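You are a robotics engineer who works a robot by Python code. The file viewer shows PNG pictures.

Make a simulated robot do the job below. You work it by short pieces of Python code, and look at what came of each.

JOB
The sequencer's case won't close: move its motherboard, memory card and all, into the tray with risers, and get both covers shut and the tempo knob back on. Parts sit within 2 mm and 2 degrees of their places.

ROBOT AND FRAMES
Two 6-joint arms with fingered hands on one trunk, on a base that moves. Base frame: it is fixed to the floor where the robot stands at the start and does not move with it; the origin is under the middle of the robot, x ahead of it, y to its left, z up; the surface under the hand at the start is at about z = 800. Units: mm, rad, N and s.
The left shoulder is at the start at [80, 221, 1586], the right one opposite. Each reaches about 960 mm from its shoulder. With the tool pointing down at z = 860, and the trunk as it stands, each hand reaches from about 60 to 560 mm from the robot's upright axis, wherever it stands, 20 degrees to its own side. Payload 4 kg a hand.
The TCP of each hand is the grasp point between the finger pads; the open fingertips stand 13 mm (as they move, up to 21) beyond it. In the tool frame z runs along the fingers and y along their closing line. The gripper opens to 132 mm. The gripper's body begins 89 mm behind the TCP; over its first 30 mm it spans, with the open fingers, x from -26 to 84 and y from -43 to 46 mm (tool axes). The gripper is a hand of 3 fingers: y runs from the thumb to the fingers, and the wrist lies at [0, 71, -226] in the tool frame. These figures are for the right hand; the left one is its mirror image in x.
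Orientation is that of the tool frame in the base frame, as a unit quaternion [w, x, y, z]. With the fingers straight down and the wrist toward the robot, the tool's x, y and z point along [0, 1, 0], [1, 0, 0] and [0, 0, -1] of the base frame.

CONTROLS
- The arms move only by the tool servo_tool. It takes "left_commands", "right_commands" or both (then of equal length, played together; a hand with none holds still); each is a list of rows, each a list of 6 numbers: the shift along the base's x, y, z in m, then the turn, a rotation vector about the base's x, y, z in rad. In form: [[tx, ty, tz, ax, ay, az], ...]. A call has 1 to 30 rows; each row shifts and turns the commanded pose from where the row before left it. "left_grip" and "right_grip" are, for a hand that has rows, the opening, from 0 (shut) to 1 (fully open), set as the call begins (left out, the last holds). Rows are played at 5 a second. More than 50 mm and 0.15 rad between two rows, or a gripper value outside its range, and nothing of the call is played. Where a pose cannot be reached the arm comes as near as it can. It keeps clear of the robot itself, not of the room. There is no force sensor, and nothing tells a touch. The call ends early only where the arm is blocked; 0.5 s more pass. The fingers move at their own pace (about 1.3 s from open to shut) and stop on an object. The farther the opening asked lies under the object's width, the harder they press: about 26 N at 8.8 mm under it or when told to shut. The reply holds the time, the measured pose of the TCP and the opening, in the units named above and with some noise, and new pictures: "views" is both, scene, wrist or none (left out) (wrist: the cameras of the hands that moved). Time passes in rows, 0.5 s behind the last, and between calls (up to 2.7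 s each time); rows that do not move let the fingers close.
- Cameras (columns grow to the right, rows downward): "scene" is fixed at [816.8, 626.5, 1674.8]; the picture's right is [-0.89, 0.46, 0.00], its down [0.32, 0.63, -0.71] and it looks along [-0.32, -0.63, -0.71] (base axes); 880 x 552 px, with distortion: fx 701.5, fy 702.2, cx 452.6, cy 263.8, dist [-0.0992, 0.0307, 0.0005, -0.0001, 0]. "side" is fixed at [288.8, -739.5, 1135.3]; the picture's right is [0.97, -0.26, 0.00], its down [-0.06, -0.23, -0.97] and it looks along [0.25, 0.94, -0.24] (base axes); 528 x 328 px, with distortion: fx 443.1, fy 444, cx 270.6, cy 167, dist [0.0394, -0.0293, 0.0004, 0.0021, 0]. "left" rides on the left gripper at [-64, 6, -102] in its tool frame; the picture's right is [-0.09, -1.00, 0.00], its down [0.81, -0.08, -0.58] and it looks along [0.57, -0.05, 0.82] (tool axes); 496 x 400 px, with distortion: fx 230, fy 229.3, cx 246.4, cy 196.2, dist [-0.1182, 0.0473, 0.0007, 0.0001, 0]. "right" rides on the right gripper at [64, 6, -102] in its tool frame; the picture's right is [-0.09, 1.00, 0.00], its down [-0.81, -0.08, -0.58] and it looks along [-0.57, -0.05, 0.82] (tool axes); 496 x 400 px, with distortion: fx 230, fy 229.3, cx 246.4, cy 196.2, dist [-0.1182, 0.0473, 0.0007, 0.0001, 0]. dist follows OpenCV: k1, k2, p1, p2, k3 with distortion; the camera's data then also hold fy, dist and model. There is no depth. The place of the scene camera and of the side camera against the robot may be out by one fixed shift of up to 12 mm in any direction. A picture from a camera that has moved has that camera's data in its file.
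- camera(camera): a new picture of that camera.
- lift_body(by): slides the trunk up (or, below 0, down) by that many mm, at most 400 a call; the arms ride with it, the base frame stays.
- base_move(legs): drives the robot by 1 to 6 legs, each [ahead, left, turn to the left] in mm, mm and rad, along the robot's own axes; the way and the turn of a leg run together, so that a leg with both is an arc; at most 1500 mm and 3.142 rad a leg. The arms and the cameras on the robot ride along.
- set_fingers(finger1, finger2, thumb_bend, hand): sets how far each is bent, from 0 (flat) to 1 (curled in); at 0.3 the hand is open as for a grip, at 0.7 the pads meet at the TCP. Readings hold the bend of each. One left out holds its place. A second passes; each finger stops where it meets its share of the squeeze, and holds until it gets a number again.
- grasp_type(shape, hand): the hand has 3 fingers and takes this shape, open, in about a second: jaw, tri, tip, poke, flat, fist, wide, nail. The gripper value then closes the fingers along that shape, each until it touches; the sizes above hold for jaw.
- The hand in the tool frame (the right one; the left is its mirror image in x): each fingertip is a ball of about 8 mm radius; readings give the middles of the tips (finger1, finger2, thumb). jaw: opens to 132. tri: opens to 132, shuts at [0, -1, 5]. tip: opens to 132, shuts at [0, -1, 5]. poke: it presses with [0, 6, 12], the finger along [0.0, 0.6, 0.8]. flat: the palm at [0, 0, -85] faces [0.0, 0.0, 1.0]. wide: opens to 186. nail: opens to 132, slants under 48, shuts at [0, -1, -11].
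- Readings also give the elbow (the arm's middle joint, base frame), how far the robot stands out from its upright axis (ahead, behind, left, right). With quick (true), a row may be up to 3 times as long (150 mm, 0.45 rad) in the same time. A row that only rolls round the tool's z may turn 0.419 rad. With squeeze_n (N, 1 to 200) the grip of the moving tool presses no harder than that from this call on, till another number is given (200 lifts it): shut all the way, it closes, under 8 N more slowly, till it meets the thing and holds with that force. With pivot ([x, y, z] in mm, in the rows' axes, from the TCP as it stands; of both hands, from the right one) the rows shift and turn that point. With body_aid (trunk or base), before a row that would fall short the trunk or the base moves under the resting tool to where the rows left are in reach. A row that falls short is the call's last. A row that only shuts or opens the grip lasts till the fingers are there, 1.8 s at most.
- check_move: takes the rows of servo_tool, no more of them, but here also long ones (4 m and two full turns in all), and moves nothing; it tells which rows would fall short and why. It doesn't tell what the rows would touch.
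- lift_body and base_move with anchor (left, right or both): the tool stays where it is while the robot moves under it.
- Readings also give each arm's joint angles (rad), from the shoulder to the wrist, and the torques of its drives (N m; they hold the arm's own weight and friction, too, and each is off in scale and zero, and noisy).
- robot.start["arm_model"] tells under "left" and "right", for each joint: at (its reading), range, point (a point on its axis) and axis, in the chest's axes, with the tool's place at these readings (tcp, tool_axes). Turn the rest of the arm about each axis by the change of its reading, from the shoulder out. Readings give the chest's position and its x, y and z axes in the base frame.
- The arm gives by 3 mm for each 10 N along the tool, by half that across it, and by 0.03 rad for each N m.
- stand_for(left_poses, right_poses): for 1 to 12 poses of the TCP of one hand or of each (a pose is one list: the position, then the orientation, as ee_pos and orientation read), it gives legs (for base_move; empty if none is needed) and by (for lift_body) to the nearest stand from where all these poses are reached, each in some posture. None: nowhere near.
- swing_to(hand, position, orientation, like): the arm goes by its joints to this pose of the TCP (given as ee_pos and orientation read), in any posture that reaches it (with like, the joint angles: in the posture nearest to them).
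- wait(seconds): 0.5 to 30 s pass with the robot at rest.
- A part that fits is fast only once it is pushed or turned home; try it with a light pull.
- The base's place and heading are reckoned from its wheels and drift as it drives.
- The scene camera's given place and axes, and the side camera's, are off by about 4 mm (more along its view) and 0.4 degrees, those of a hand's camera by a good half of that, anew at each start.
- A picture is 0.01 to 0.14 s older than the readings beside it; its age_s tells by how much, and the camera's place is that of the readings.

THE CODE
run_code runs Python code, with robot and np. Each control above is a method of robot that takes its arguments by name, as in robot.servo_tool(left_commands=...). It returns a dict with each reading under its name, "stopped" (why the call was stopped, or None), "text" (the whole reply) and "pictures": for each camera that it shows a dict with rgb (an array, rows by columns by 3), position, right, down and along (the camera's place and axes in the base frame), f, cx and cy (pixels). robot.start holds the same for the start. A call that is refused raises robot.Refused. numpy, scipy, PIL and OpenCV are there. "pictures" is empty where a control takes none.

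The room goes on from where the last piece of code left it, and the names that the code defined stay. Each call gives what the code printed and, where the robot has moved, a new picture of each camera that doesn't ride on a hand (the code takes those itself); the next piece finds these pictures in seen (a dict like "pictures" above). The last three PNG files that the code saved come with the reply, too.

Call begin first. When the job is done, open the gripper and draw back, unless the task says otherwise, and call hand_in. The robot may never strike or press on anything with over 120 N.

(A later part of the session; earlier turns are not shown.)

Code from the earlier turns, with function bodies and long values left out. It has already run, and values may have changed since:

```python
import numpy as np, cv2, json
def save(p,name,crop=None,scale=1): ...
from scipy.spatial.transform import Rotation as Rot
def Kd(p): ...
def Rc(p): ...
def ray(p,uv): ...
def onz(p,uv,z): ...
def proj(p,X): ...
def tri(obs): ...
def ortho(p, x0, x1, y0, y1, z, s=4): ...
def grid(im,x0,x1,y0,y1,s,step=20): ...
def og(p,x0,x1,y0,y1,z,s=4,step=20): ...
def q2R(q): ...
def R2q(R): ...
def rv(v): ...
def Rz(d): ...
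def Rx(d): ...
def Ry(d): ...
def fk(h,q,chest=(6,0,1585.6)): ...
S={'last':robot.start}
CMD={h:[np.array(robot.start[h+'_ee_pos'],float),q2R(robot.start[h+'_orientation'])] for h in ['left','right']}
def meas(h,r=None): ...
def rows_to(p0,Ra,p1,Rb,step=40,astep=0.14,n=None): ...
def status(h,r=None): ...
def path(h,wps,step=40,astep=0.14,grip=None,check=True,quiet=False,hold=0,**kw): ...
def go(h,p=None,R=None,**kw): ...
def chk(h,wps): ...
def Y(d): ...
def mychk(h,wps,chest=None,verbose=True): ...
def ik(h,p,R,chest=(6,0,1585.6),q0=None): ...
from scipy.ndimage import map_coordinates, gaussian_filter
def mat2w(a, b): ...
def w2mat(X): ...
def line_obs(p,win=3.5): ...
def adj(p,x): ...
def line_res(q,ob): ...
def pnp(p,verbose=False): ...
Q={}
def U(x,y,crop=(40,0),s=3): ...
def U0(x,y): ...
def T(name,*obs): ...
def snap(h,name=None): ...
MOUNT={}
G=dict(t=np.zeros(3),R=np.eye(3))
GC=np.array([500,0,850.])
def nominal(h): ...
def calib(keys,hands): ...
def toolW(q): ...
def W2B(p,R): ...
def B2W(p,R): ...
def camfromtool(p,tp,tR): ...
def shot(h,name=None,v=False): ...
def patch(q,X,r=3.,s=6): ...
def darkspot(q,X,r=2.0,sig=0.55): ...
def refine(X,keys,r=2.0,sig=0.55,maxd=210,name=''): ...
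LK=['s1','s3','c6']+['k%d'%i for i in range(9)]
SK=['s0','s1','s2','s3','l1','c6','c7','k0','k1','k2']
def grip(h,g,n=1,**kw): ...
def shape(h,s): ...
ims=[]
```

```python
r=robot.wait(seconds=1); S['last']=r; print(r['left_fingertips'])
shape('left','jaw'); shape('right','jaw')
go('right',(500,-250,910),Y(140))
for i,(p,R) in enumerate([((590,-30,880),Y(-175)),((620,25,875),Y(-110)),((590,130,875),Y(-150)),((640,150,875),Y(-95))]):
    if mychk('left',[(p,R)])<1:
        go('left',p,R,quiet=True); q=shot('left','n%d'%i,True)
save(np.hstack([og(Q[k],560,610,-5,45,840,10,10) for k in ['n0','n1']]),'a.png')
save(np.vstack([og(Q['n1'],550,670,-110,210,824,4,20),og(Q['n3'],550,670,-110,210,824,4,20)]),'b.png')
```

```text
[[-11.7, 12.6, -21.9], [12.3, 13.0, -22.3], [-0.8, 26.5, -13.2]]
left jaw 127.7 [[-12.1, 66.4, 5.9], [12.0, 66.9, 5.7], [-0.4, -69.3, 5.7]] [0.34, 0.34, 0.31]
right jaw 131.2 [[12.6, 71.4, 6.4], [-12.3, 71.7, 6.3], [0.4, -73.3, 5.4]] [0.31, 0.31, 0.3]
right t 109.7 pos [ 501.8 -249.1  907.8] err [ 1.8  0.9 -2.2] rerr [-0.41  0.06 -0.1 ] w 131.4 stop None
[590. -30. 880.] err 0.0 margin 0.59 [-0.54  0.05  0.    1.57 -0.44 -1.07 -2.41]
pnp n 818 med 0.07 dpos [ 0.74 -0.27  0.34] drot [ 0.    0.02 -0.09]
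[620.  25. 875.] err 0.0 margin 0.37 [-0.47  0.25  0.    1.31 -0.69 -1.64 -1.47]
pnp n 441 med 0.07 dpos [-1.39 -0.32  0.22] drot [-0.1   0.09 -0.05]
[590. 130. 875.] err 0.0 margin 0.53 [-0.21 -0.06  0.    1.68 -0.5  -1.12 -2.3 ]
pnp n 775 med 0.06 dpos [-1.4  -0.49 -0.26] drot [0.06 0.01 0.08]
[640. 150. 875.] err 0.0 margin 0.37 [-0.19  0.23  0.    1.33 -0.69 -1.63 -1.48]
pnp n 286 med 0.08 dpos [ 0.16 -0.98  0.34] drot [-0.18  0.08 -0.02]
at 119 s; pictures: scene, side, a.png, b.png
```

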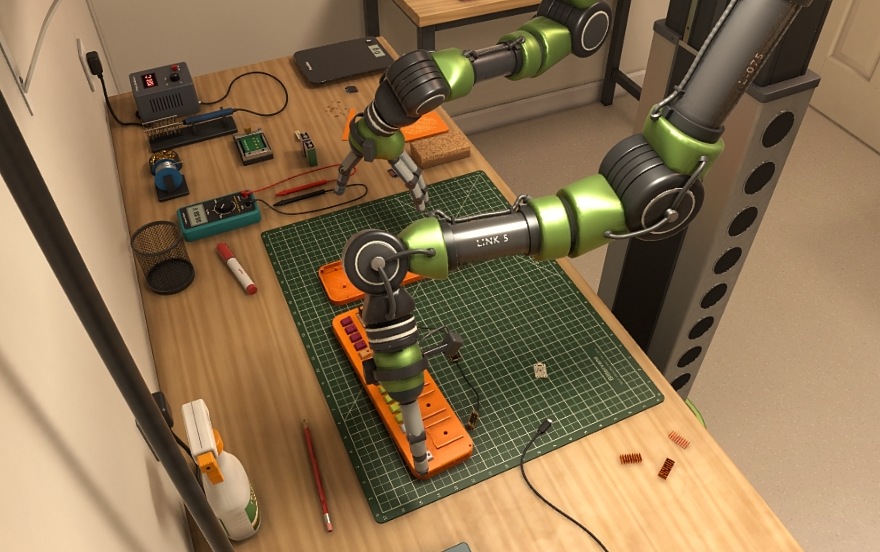

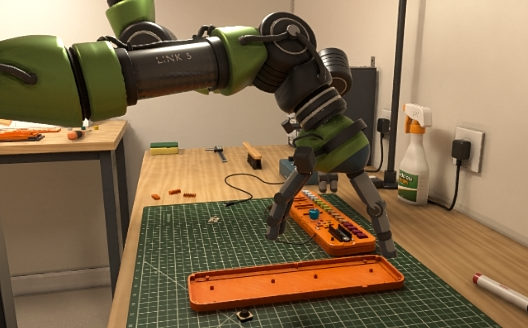

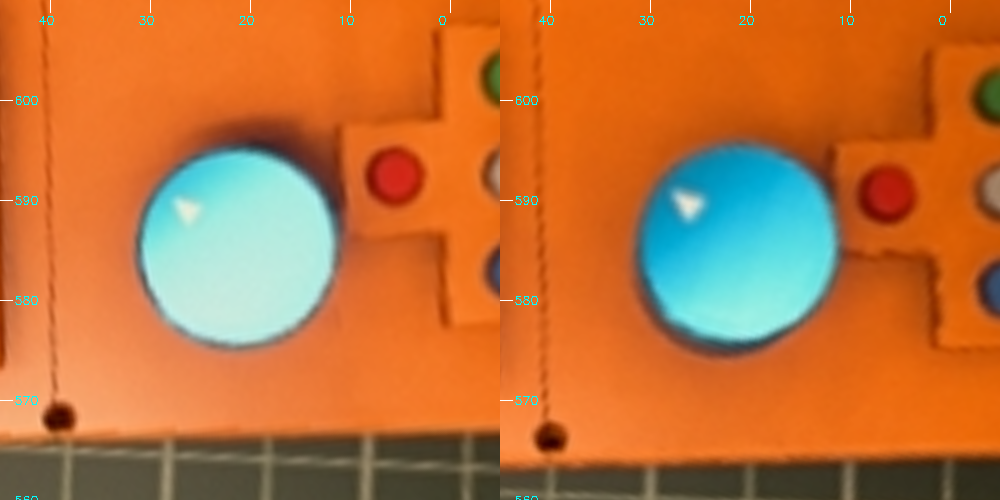

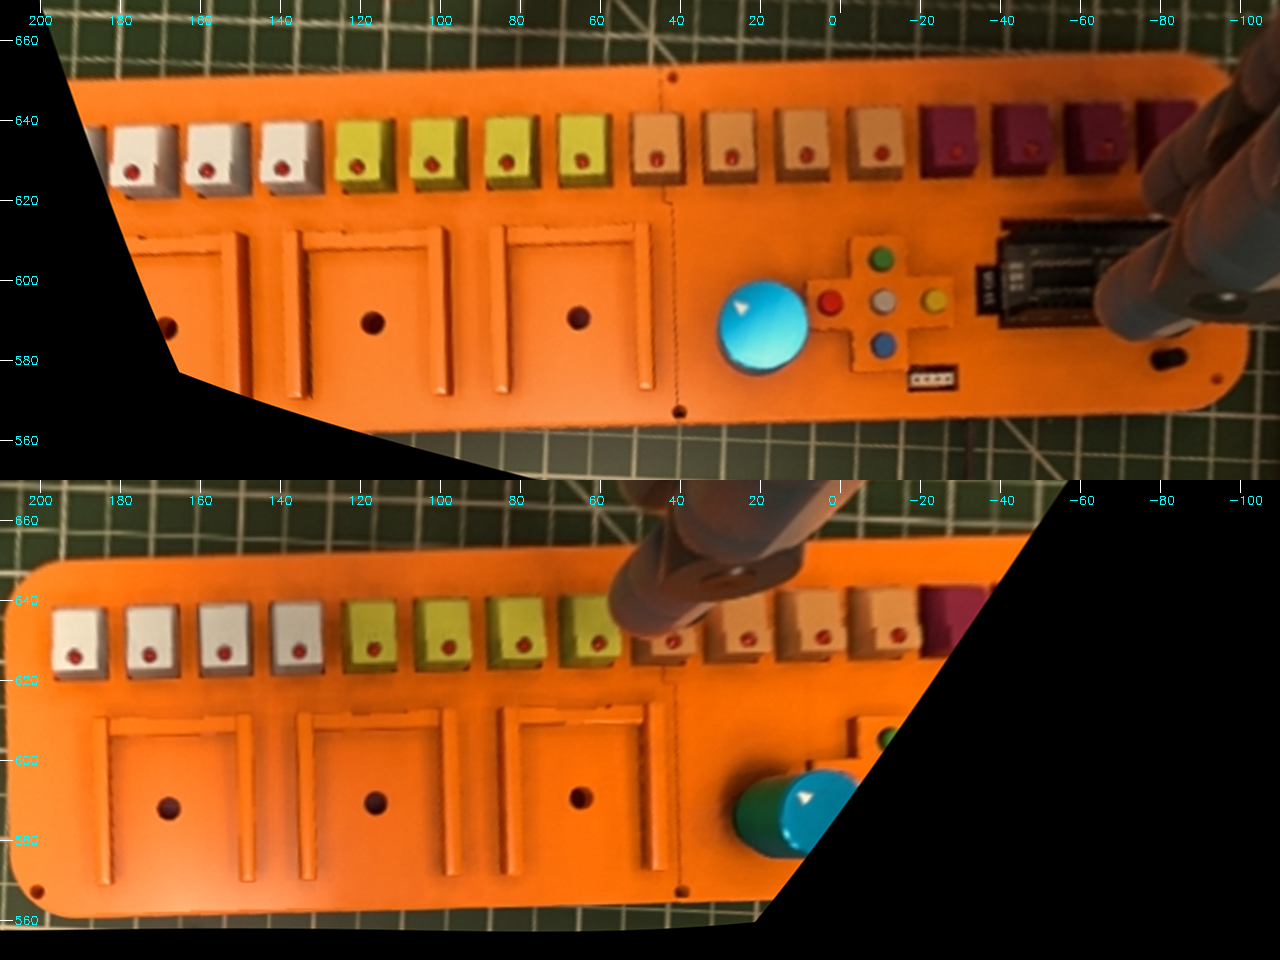

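```python
def goW(h,p,R,**kw):
    pb,Rb=W2B(p,R); return go(h,pb+OFF[h][0],OFF[h][1]@Rb,**kw)
OFF={h:[np.zeros(3),np.eye(3)] for h in CMD}
def ang(R): return np.round(np.degrees(Rot.from_matrix(R).as_rotvec()),2)
def where(h,name=None,n=1):
    q=shot(h,name); p,R=toolW(q)
    pm,Rm=B2W(*q['tcp']); pc,Rcm=B2W(CMD[h][0]-OFF[h][0],OFF[h][1].T@CMD[h][1])
    print(h,'W',np.round(p,2),'vs cmd',np.round(p-pc,2),ang(R@Rcm.T),'read-pnp',np.round(pm-p,1),'n',len(q['ob'][0]) if q['ok'] else 0,'w',S['last'][h+'_grip_width'])
    return q
def servo(h,p,R,tol=0.25,it=4,name=None,**kw):
    p=np.array(p,float); goW(h,p,R,quiet=True,**kw)
    for i in range(it):
        q=shot(h,name); pt,Rt=toolW(q); e=p-pt; er=Rot.from_matrix(R@Rt.T).as_rotvec()
        if (np.abs(e).max()<tol and np.degrees(np.abs(er).max())<0.12) or i==it-1: break
        if np.abs(e).max()>8: print('big error',e); break
        OFF[h][0]=OFF[h][0]+e; OFF[h][1]=rv(er)@OFF[h][1]
        goW(h,p,R,quiet=True)
    print(h,'at',np.round(pt,2),'err',np.round(e,2),np.round(np.degrees(er),2),'off',np.round(OFF[h][0],1),'n',len(q['ob'][0]) if q['ok'] else 0)
    return q
RH=Rx(-30)@Y(-178.6)
ball=np.array([-12,8,5.])
tgt=np.array([583,89.5,833.1])-RH@ball; print(tgt, [np.round(tgt+RH@np.array(b),1) for b in ([12,8,5],[0,-9,4],[-84,6,-102])])
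w=[((600,130,900),Y(-150)),(tgt+[0,0,40],RH),(tgt,RH)]
mychk('left',w)
path('left',w[:2],grip=0)
grip('left',0)
q=servo('left',tgt+[0,0,8],RH)
save(q,'a.png',None,2.5)
```

```text
[591.29079806  81.78006846 843.33060724] [array([583.6,  68.7, 845.1]), array([600.3,  80. , 839.8]), array([583.2, 205.4, 889.8])]
[600. 130. 900.] err 0.0 margin 0.48 [-0.21 -0.03  0.    1.73 -0.48 -1.18 -2.35]
[591.  82. 883.] err 27.0 margin 0.00 [-0.01 -0.1   0.    1.7   0.4  -0.89 -3.  ]
[591.  82. 843.] err 35.1 margin 0.00 [-0.03 -0.09  0.    1.58  0.38 -0.78 -3.  ]
left t 121.7 pos [593.6  83.1 884.8] err [2.3 1.3 1.5] rerr [4.42 0.94 4.38] w 50.3 stop None
left g 0.00 w 19.7 [[-11.5, 23.9, 5.9], [12.1, 23.3, 5.5], [-0.4, -14.9, 4.3]] [0.61, 0.61, 0.66] None
big error [ -2.46708022  -0.99859576 -11.62147379]
left at [593.76  82.78 862.95] err [ -2.47  -1.   -11.62] [-4.72 -1.43 -4.48] off [0. 0. 0.] n 671
at 124 s; pictures: scene, side, a.png
```

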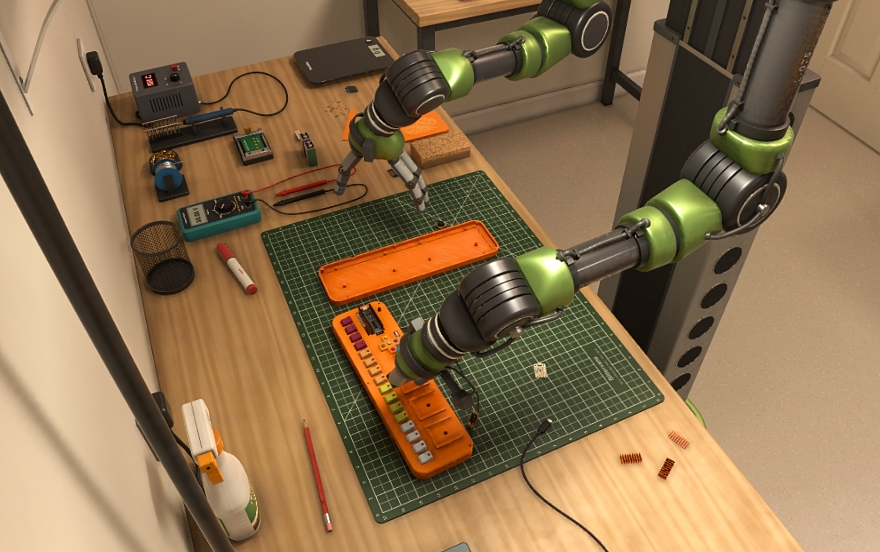

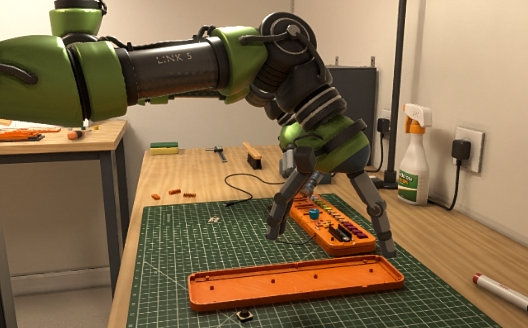

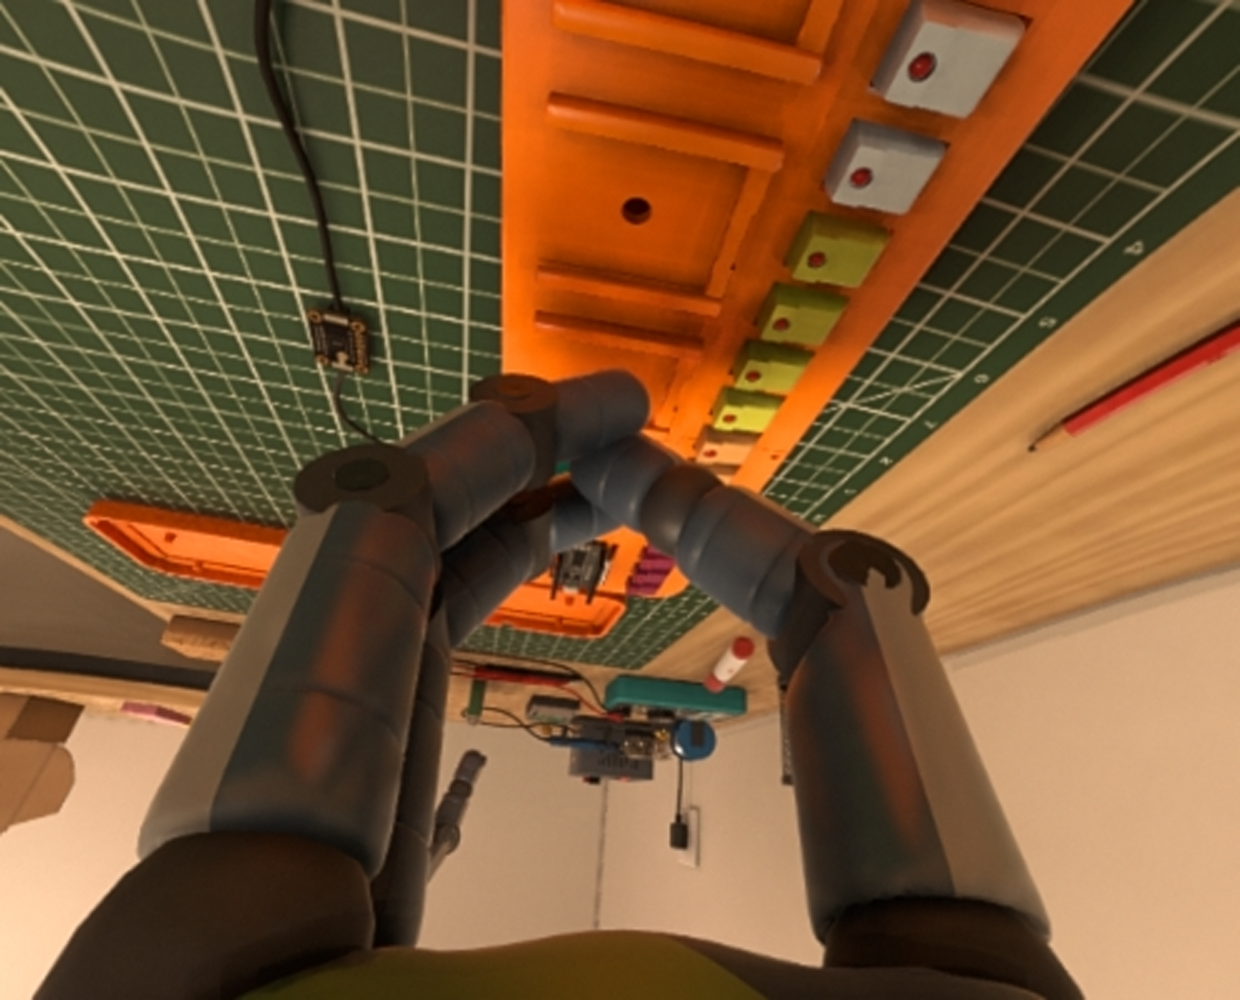

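```python
_path=path
def path(h,wps,force=False,**kw):
    if not force:
        e=mychk(h,wps,verbose=False)
        if e>1: mychk(h,wps); raise RuntimeError('out of reach %.1f'%e)
    return _path(h,wps,**kw)
RH=Rx(-30)@Y(-150)
balls=np.array([[-12,12,5],[12,12,5],[0,-13,4.]])
bw=balls@RH.T; print(np.round(bw,1))
tgt=np.array([580,89.5,833.1])-bw[bw[:,2].argmin()]; print(tgt,np.round(tgt+bw,1),tgt+RH@[-84,6,-102])
path('left',[(tgt+[0,0,35],RH)],grip=0.06,force=True)
grip('left',0.06,3)
mychk('left',[(tgt,RH)])
q=servo('left',tgt+[0,0,8],RH)
save(q,'a.png',None,2.5)
```

```text
[[-16.4   1.3  -6.5]
 [ -4.4 -16.7   3.9]
 [ 11.3   3.6  -6.7]]
[568.74166975  85.87083488 839.81410162] [[552.3  87.2 833.3]
 [564.3  69.2 843.7]
 [580.   89.5 833.1]] [521.54551733 197.27275866 893.27562584]
left t 125.7 pos [570.8  86.5 886.3] err [ 2.1  0.6 11.5] rerr [4.7  3.53 3.77] w 8.0 stop None
left g 0.06 w 8.3 [[-11.7, 12.1, 4.5], [11.6, 11.8, 5.2], [-0.4, -12.5, 3.0]] [0.68, 0.68, 0.67] None
[569.  86. 840.] err 0.0 margin 0.50 [-0.   -0.12  0.    1.6   0.13 -0.89 -2.5 ]
big error [ -2.29076673  -1.20630088 -13.55752131]
left at [571.03  87.08 861.37] err [ -2.29  -1.21 -13.56] [-4.89 -3.48 -3.25] off [0. 0. 0.] n 820
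at 127 s; pictures: scene, side, a.png
```

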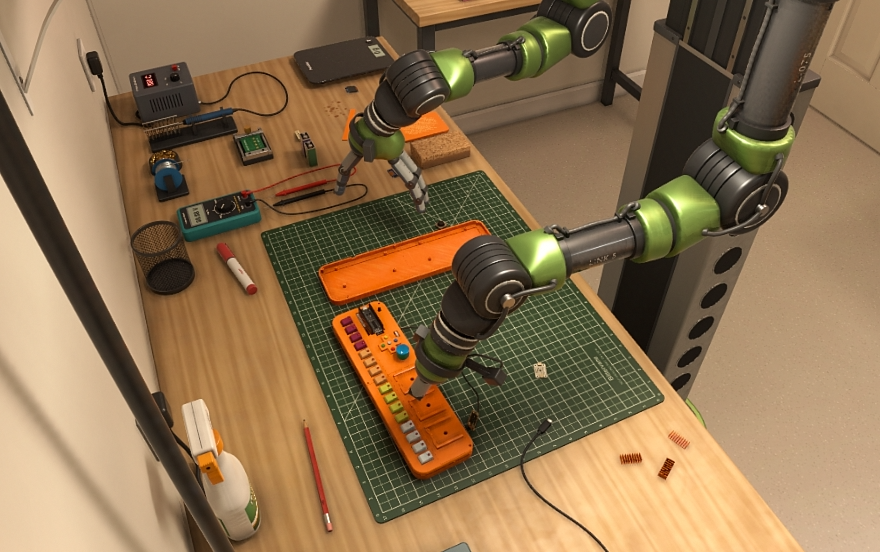

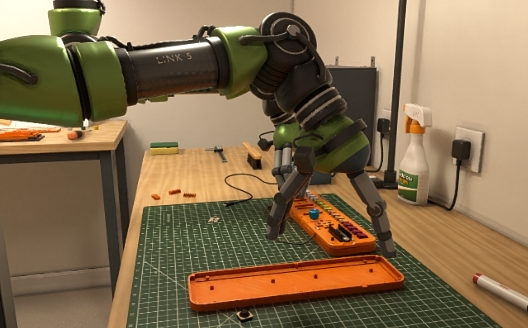

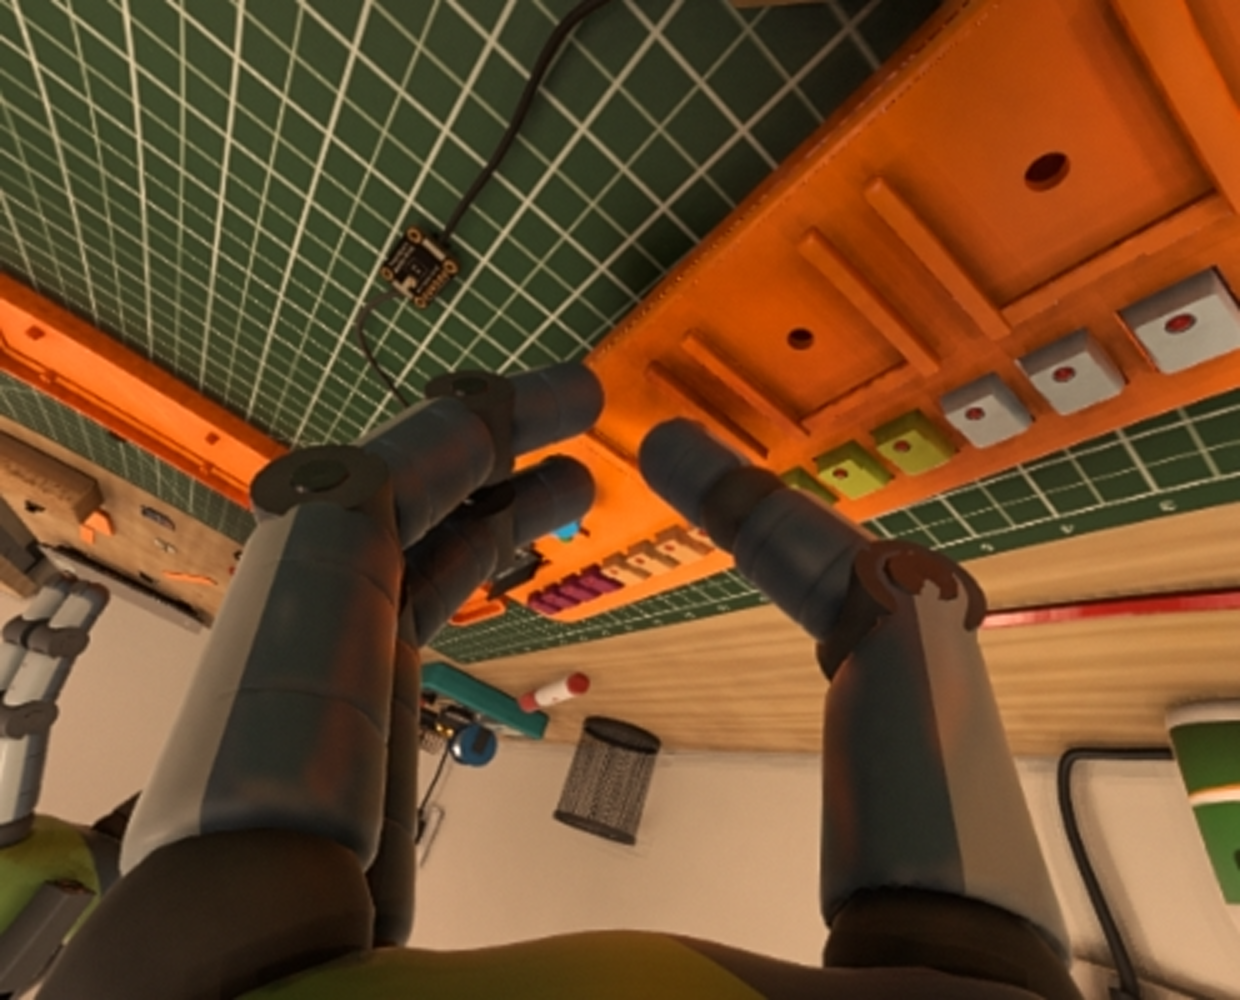

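```python
def resync(h):
    ps=[];Rs=[]
    for i in range(3):
        r=robot.servo_tool(**{h+'_commands':[[0.]*6]}); S['last']=r; p,R=meas(h); ps.append(p);Rs.append(R)
    CMD[h]=[np.mean(ps,0),Rot.from_matrix(Rs).mean().as_matrix()]; OFF[h]=[np.zeros(3),np.eye(3)]
def path(h,wps,force=False,**kw):
    if not force:
        e=mychk(h,wps,verbose=False)
        if e>1: mychk(h,wps); raise RuntimeError('out of reach %.1f'%e)
    r=_path(h,wps,**kw); p,R=meas(h)
    if 'short' in r['text'] or np.linalg.norm(p-CMD[h][0])>9 or np.abs(ang(R@CMD[h][1].T)).max()>2.5:
        print(r['text']); status(h); raise RuntimeError('deviation')
    return r
resync('left')
tgt=np.array([602,89.8,833.1])-bw[2]; print(tgt,np.round(tgt+bw,1))
goW('left',tgt+[0,0,20],RH)
q=servo('left',tgt+[0,0,5],RH)
save(q,'a.png',None,2.5)
```

```text
[590.74166975  86.17083488 839.81410162] [[574.3  87.5 833.3]
 [586.3  69.5 843.7]
 [602.   89.8 833.1]]
left t 129.2 pos [589.7  85.7 858.7] err [ 0.  -0.6 -2.1] rerr [-0.23  0.03  0.54] w 8.3 stop None
left at [590.77  85.88 845.25] err [-0.03  0.29 -0.43] [0.39 0.4  0.  ] off [-0.1 -1.3 -0.7] n 589
at 133 s; pictures: scene, side, a.png
```

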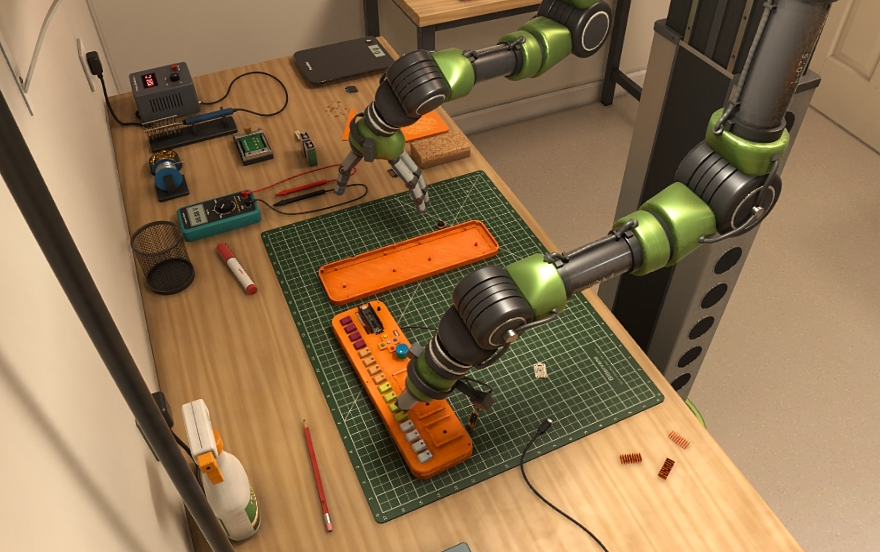

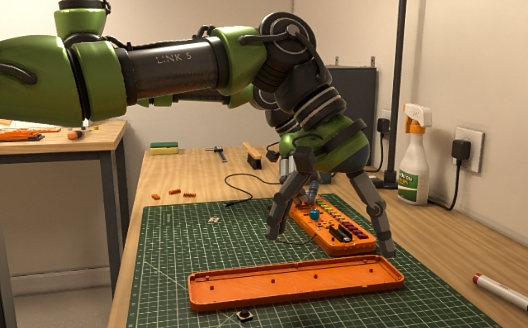

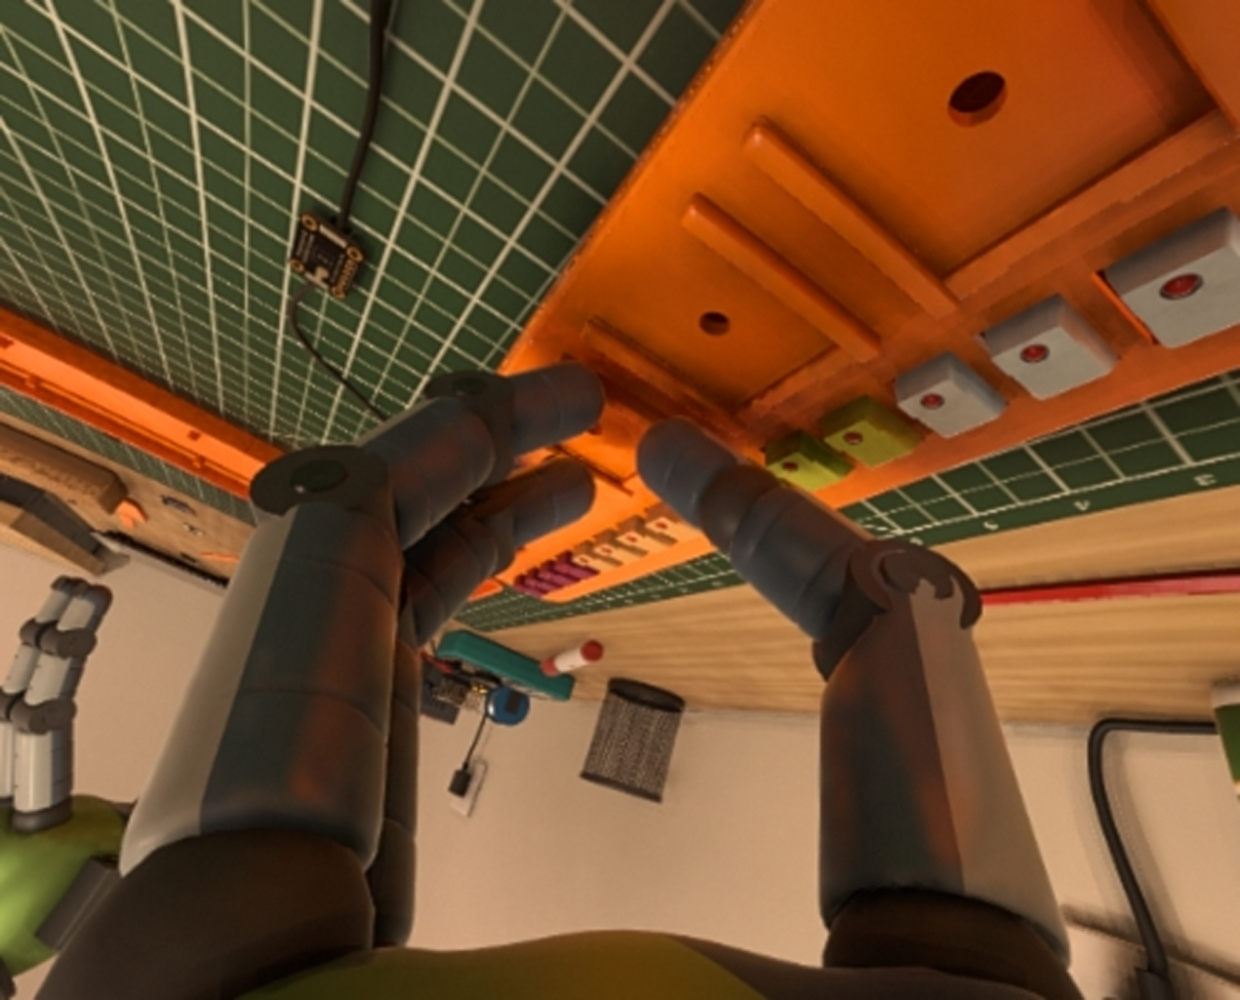

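```python
KNOB0=np.array([585.3,21.1,840.])
RK=Y(181.35)
w=[((540,-100,910),Y(170)),((587,10,900),RK)]
mychk('right',w); path('right',w,grip=0.23); grip('right',0.23,2)
q=servo('right',(587.1,21.1,862),RK)
print(S['last']['text'])
save(q,'a.png',None,2.5); save(snap('left'),'b.png',None,2)
```

```text
[ 540. -100.  910.] err 0.0 margin 0.61 [-0.56 -0.09  0.    1.82 -0.48 -1.21 -2.36]
[587.  10. 900.] err 0.0 margin 0.61 [-0.69  0.16  0.    1.5  -0.45 -1.12 -2.39]
right t 135.9 pos [589.9   9.  898.8] err [ 2.9 -1.  -1.2] rerr [-0.49 -0.01 -0.38] w 30.1 stop None
right g 0.23 w 30.1 [[12.4, 22.5, 5.2], [-12.1, 22.8, 4.1], [-0.1, -24.2, 4.2]] [0.61, 0.61, 0.61] None
right at [587.17  21.03 861.96] err [-0.07  0.07  0.04] [0.16 0.18 0.18] off [-1.3  0.8  0.1] n 910
t: 140.1
left_ee_pos: [588.5, 85.8, 845.6]
left_orientation: [0.227, 0.837, -0.48, 0.135]
left_grip_width: 7.8
left_shape: jaw
left_bend: [0.68, 0.68, 0.68]
left_fingertips: [[-11.7, 12.1, 4.5], [11.6, 11.8, 5.2], [0.5, -12.9, 3.7]]
left_joint angles: [-0.007, -0.077, 0.0, 1.58, 0.134, -0.902, -2.494]
left_joint torques: [-0.35, 5.76, 0.11, 6.42, 0.22, 0.07, 0.06]
left_elbow: [187.8, 170.3, 1119.4]
right_ee_pos: [586.8, 21.0, 864.4]
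right_orientation: [0.0, 0.717, -0.697, 0.002]
right_grip_width: 30.1
right_shape: jaw
right_bend: [0.61, 0.61, 0.61]
right_fingertips: [[12.4, 22.5, 5.2], [-12.1, 22.8, 4.1], [-0.1, -24.2, 4.2]]
right_joint angles: [-0.71, 0.173, 0.0, 1.377, -0.499, -1.03, -2.311]
right_joint torques: [1.04, 11.14, 0.04, 6.75, -0.05, 0.49, -0.11]
right_elbow: [256.4, -202.1, 1135.0]
right joints allow a turn about the tool's z of: [5.585, -0.349]
trunk travel left (down, up): [-749.0, 91.0]
robot x, y, heading: [95.7, -50.9, -0.005]
stands out: [554.0, 290.0, 294.0, 321.0]
chest position: [98.9, -48.5, 1495.9]
chest axes: [[1.0, 0.0007, -0.0011], [-0.0007, 1.0, -0.0008], [0.0011, 0.0008, 1.0]]
at 140 s; pictures: scene, side, a.png, b.png
```

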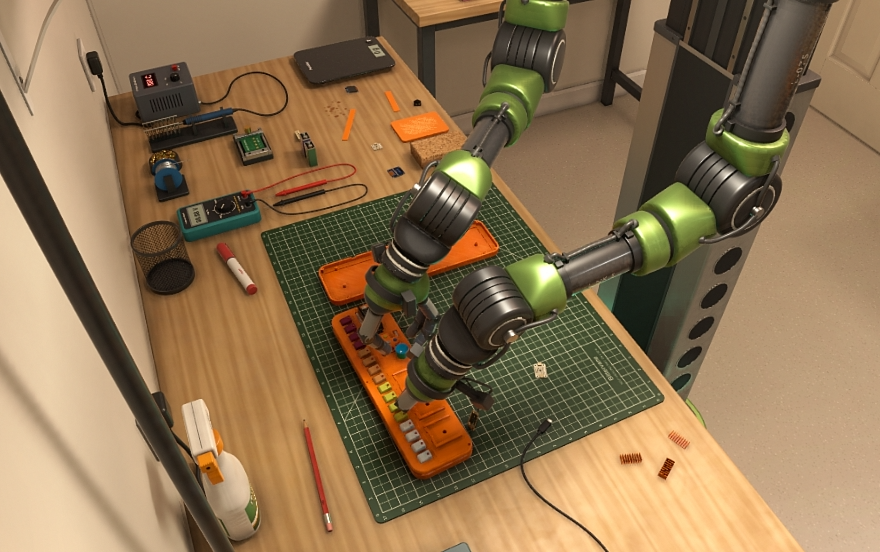

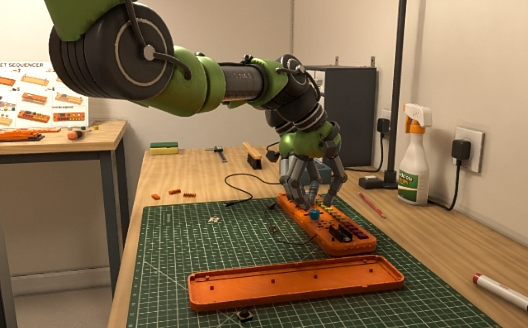

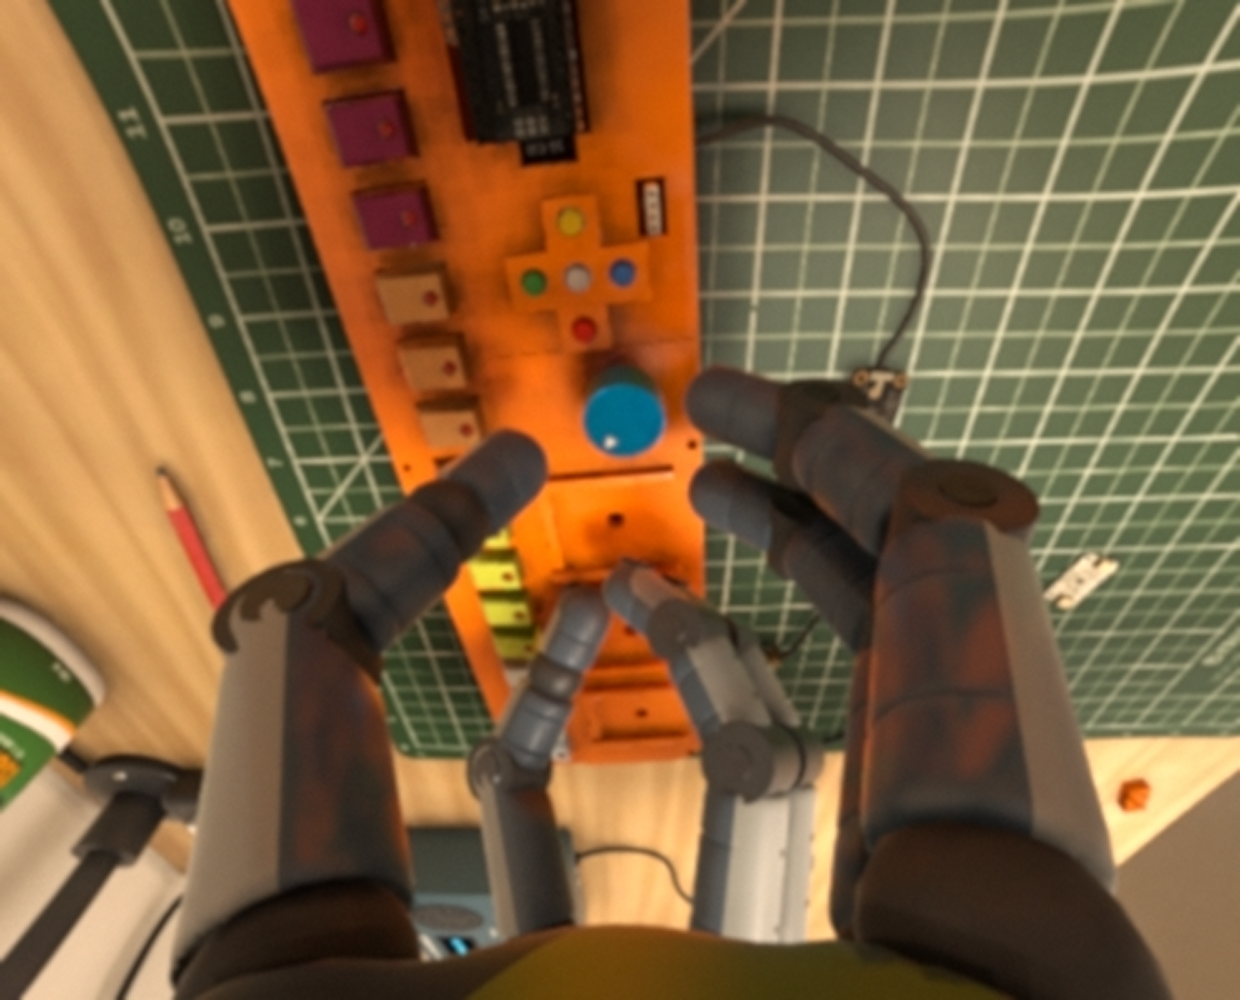

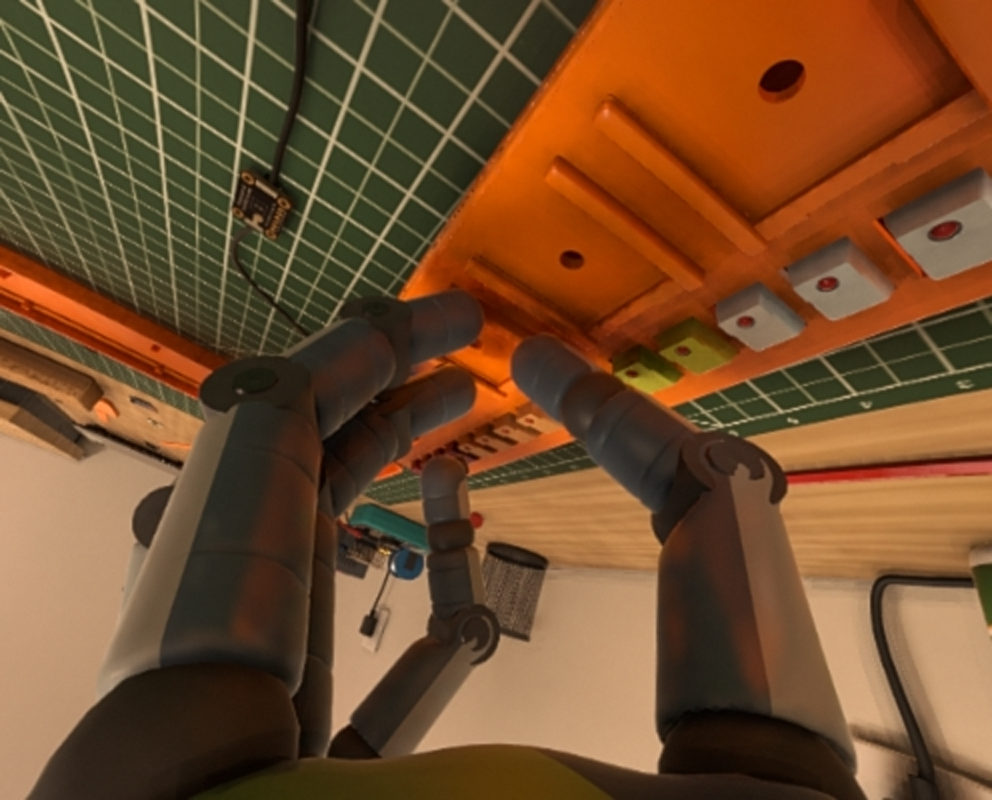

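```python
for dz in (3,1.5,0,-1.5,-3):
    goW('left',tgt+[0,0,dz],RH,quiet=True); print(dz,end=' '); q=where('left')
q=servo('right',(587.1,21.1,845),RK)
q=servo('right',(587.1,21.1,839.8),RK,it=2)
save(q,'a.png',(130,60,400,260),4)
```

```text
3 left W [591.67  86.2  844.41] vs cmd [0.92 0.03 1.59] [-0.51 -0.52  0.  ] read-pnp [ 0.1  0.3 -0.5] n 558 w 7.9
1.5 left W [591.56  86.19 844.43] vs cmd [0.82 0.01 3.12] [-0.51 -0.59  0.02] read-pnp [ 0.1  0.3 -0.6] n 548 w 7.8
0 left W [592.01  86.4  844.04] vs cmd [1.27 0.23 4.23] [-0.55 -0.65  0.01] read-pnp [-0.  -0.4 -0.1] n 538 w 8.4
-1.5 left W [591.87  86.42 844.24] vs cmd [1.13 0.25 5.93] [-0.54 -0.77  0.04] read-pnp [-0.1 -0.4  0. ] n 550 w 7.2
-3 left W [591.88  86.32 844.16] vs cmd [1.14 0.15 7.35] [-0.59 -0.88  0.05] read-pnp [-0.  -0.4 -0. ] n 545 w 7.2
right at [587.47  21.91 844.98] err [-0.37 -0.81  0.02] [-0.4   0.13  0.17] off [-0.9  0.5 -1.2] n 799
right at [586.92  21.64 839.44] err [ 0.18 -0.54  0.36] [ 0.08 -0.06  0.16] off [-1.3  0.4 -0.5] n 780
at 152 s; pictures: scene, side, a.png
```

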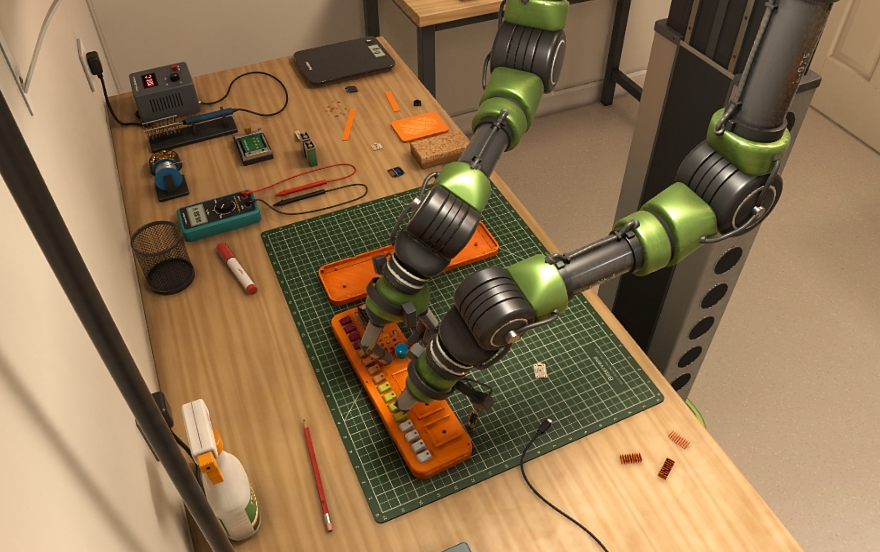

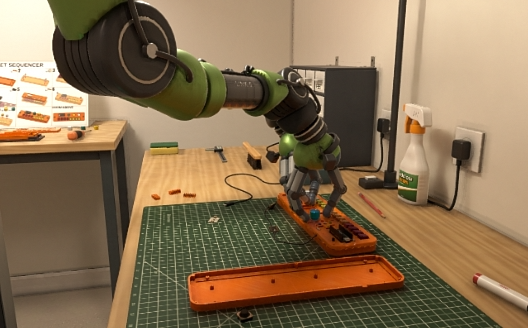

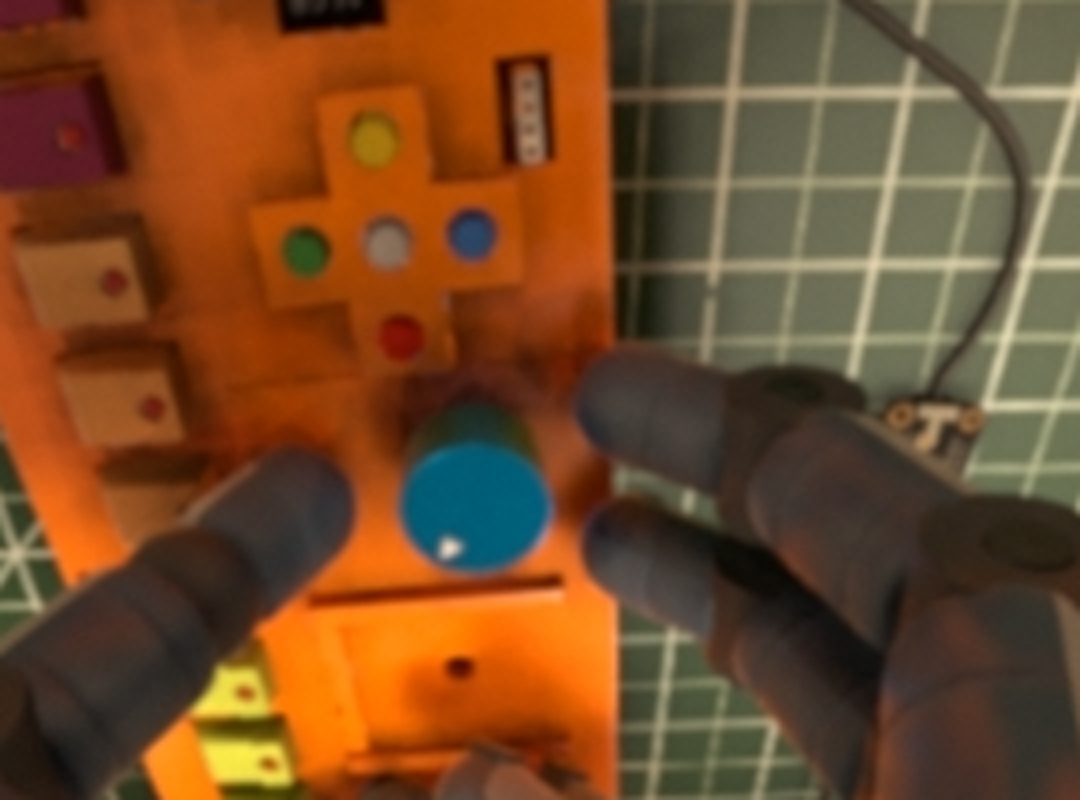

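```python
goW('left',tgt+[0,0,0.5],RH,quiet=True); q=where('left')
grip('right',0.0,6,squeeze_n=15); grip('right',0.0,3)
q=where('right','g_knob')
save(q,'a.png',(130,60,400,260),4)
```

```text
left W [590.98  85.94 844.85] vs cmd [ 0.24 -0.23  4.53] [-0.52 -0.75  0.03] read-pnp [1.4 0.3 1. ] n 549 w 7.6
right g 0.00 w 11.3 [[12.3, 14.1, 4.2], [-12.0, 11.6, 4.5], [-0.3, -14.5, 3.9]] [0.66, 0.68, 0.66] None
right g 0.00 w 10.8 [[12.3, 14.1, 4.2], [-11.9, 11.5, 4.1], [-0.3, -14.5, 3.9]] [0.67, 0.69, 0.67] None
right W [587.51  21.13 839.07] vs cmd [ 0.41  0.03 -0.73] [-0.11  0.09 -0.16] read-pnp [ 0.6 -1.2  0.5] n 775 w 10.8
at 157 s; pictures: scene, side, a.png
```

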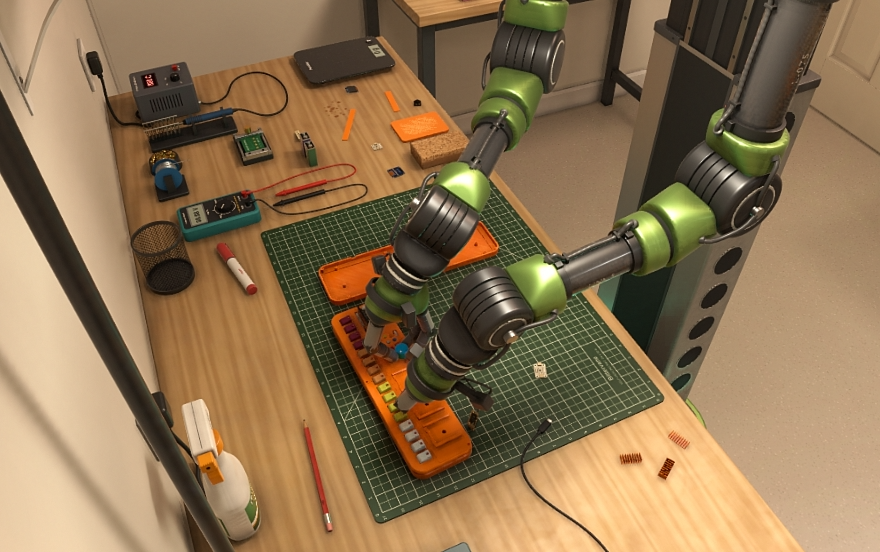

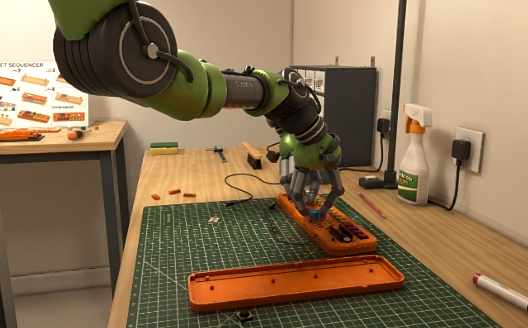

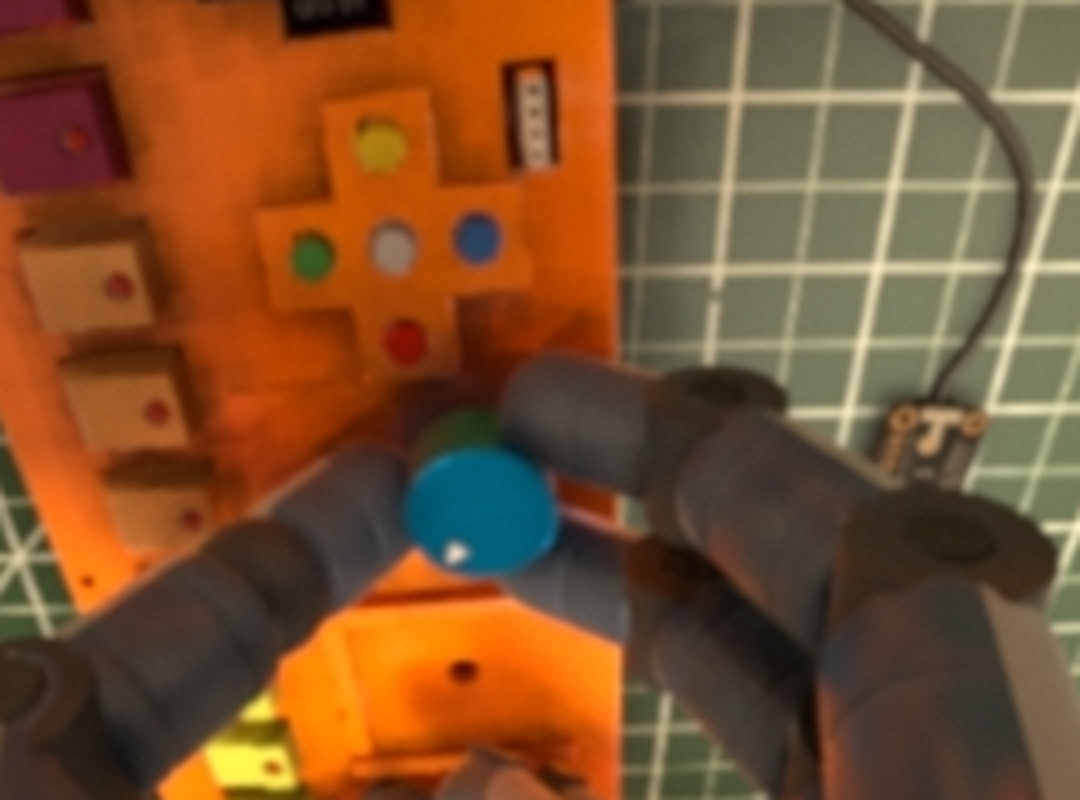

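```python
ims=[]
for dz in (2,4,6,9):
    goW('right',(587.1,21.1,839.8+dz),RK,quiet=True); print(dz,end=' '); q=where('right'); ims.append(q['rgb'][60:260,130:400])
save(np.vstack([np.hstack(ims[:2]),np.hstack(ims[2:])]),'a.png',None,2.4)
q=where('left')
```

```text
2 right W [587.27  21.12 839.53] vs cmd [ 0.17  0.02 -2.27] [-0.13  0.13 -0.17] read-pnp [ 0.7 -1.2  0.4] n 782 w 10.7
4 right W [587.11  21.26 843.76] vs cmd [ 0.01  0.16 -0.04] [-0.07  0.04 -0.19] read-pnp [ 0.1  0.8 -0.6] n 812 w 10.8
6 right W [587.32  21.13 845.48] vs cmd [ 0.22  0.03 -0.32] [-0.07  0.06 -0.15] read-pnp [-0.2 -0.  -0.3] n 821 w 10.6
9 right W [587.16  21.2  847.54] vs cmd [ 0.06  0.1  -1.26] [-0.09  0.04 -0.13] read-pnp [ 0.3 -0.6 -0.5] n 836 w 10.7
left W [591.48  86.09 844.63] vs cmd [ 0.74 -0.08  4.32] [-0.49 -0.72  0.04] read-pnp [ 0.7 -0.1 -0.1] n 546 w 8.0
at 161 s; pictures: scene, side, a.png
```

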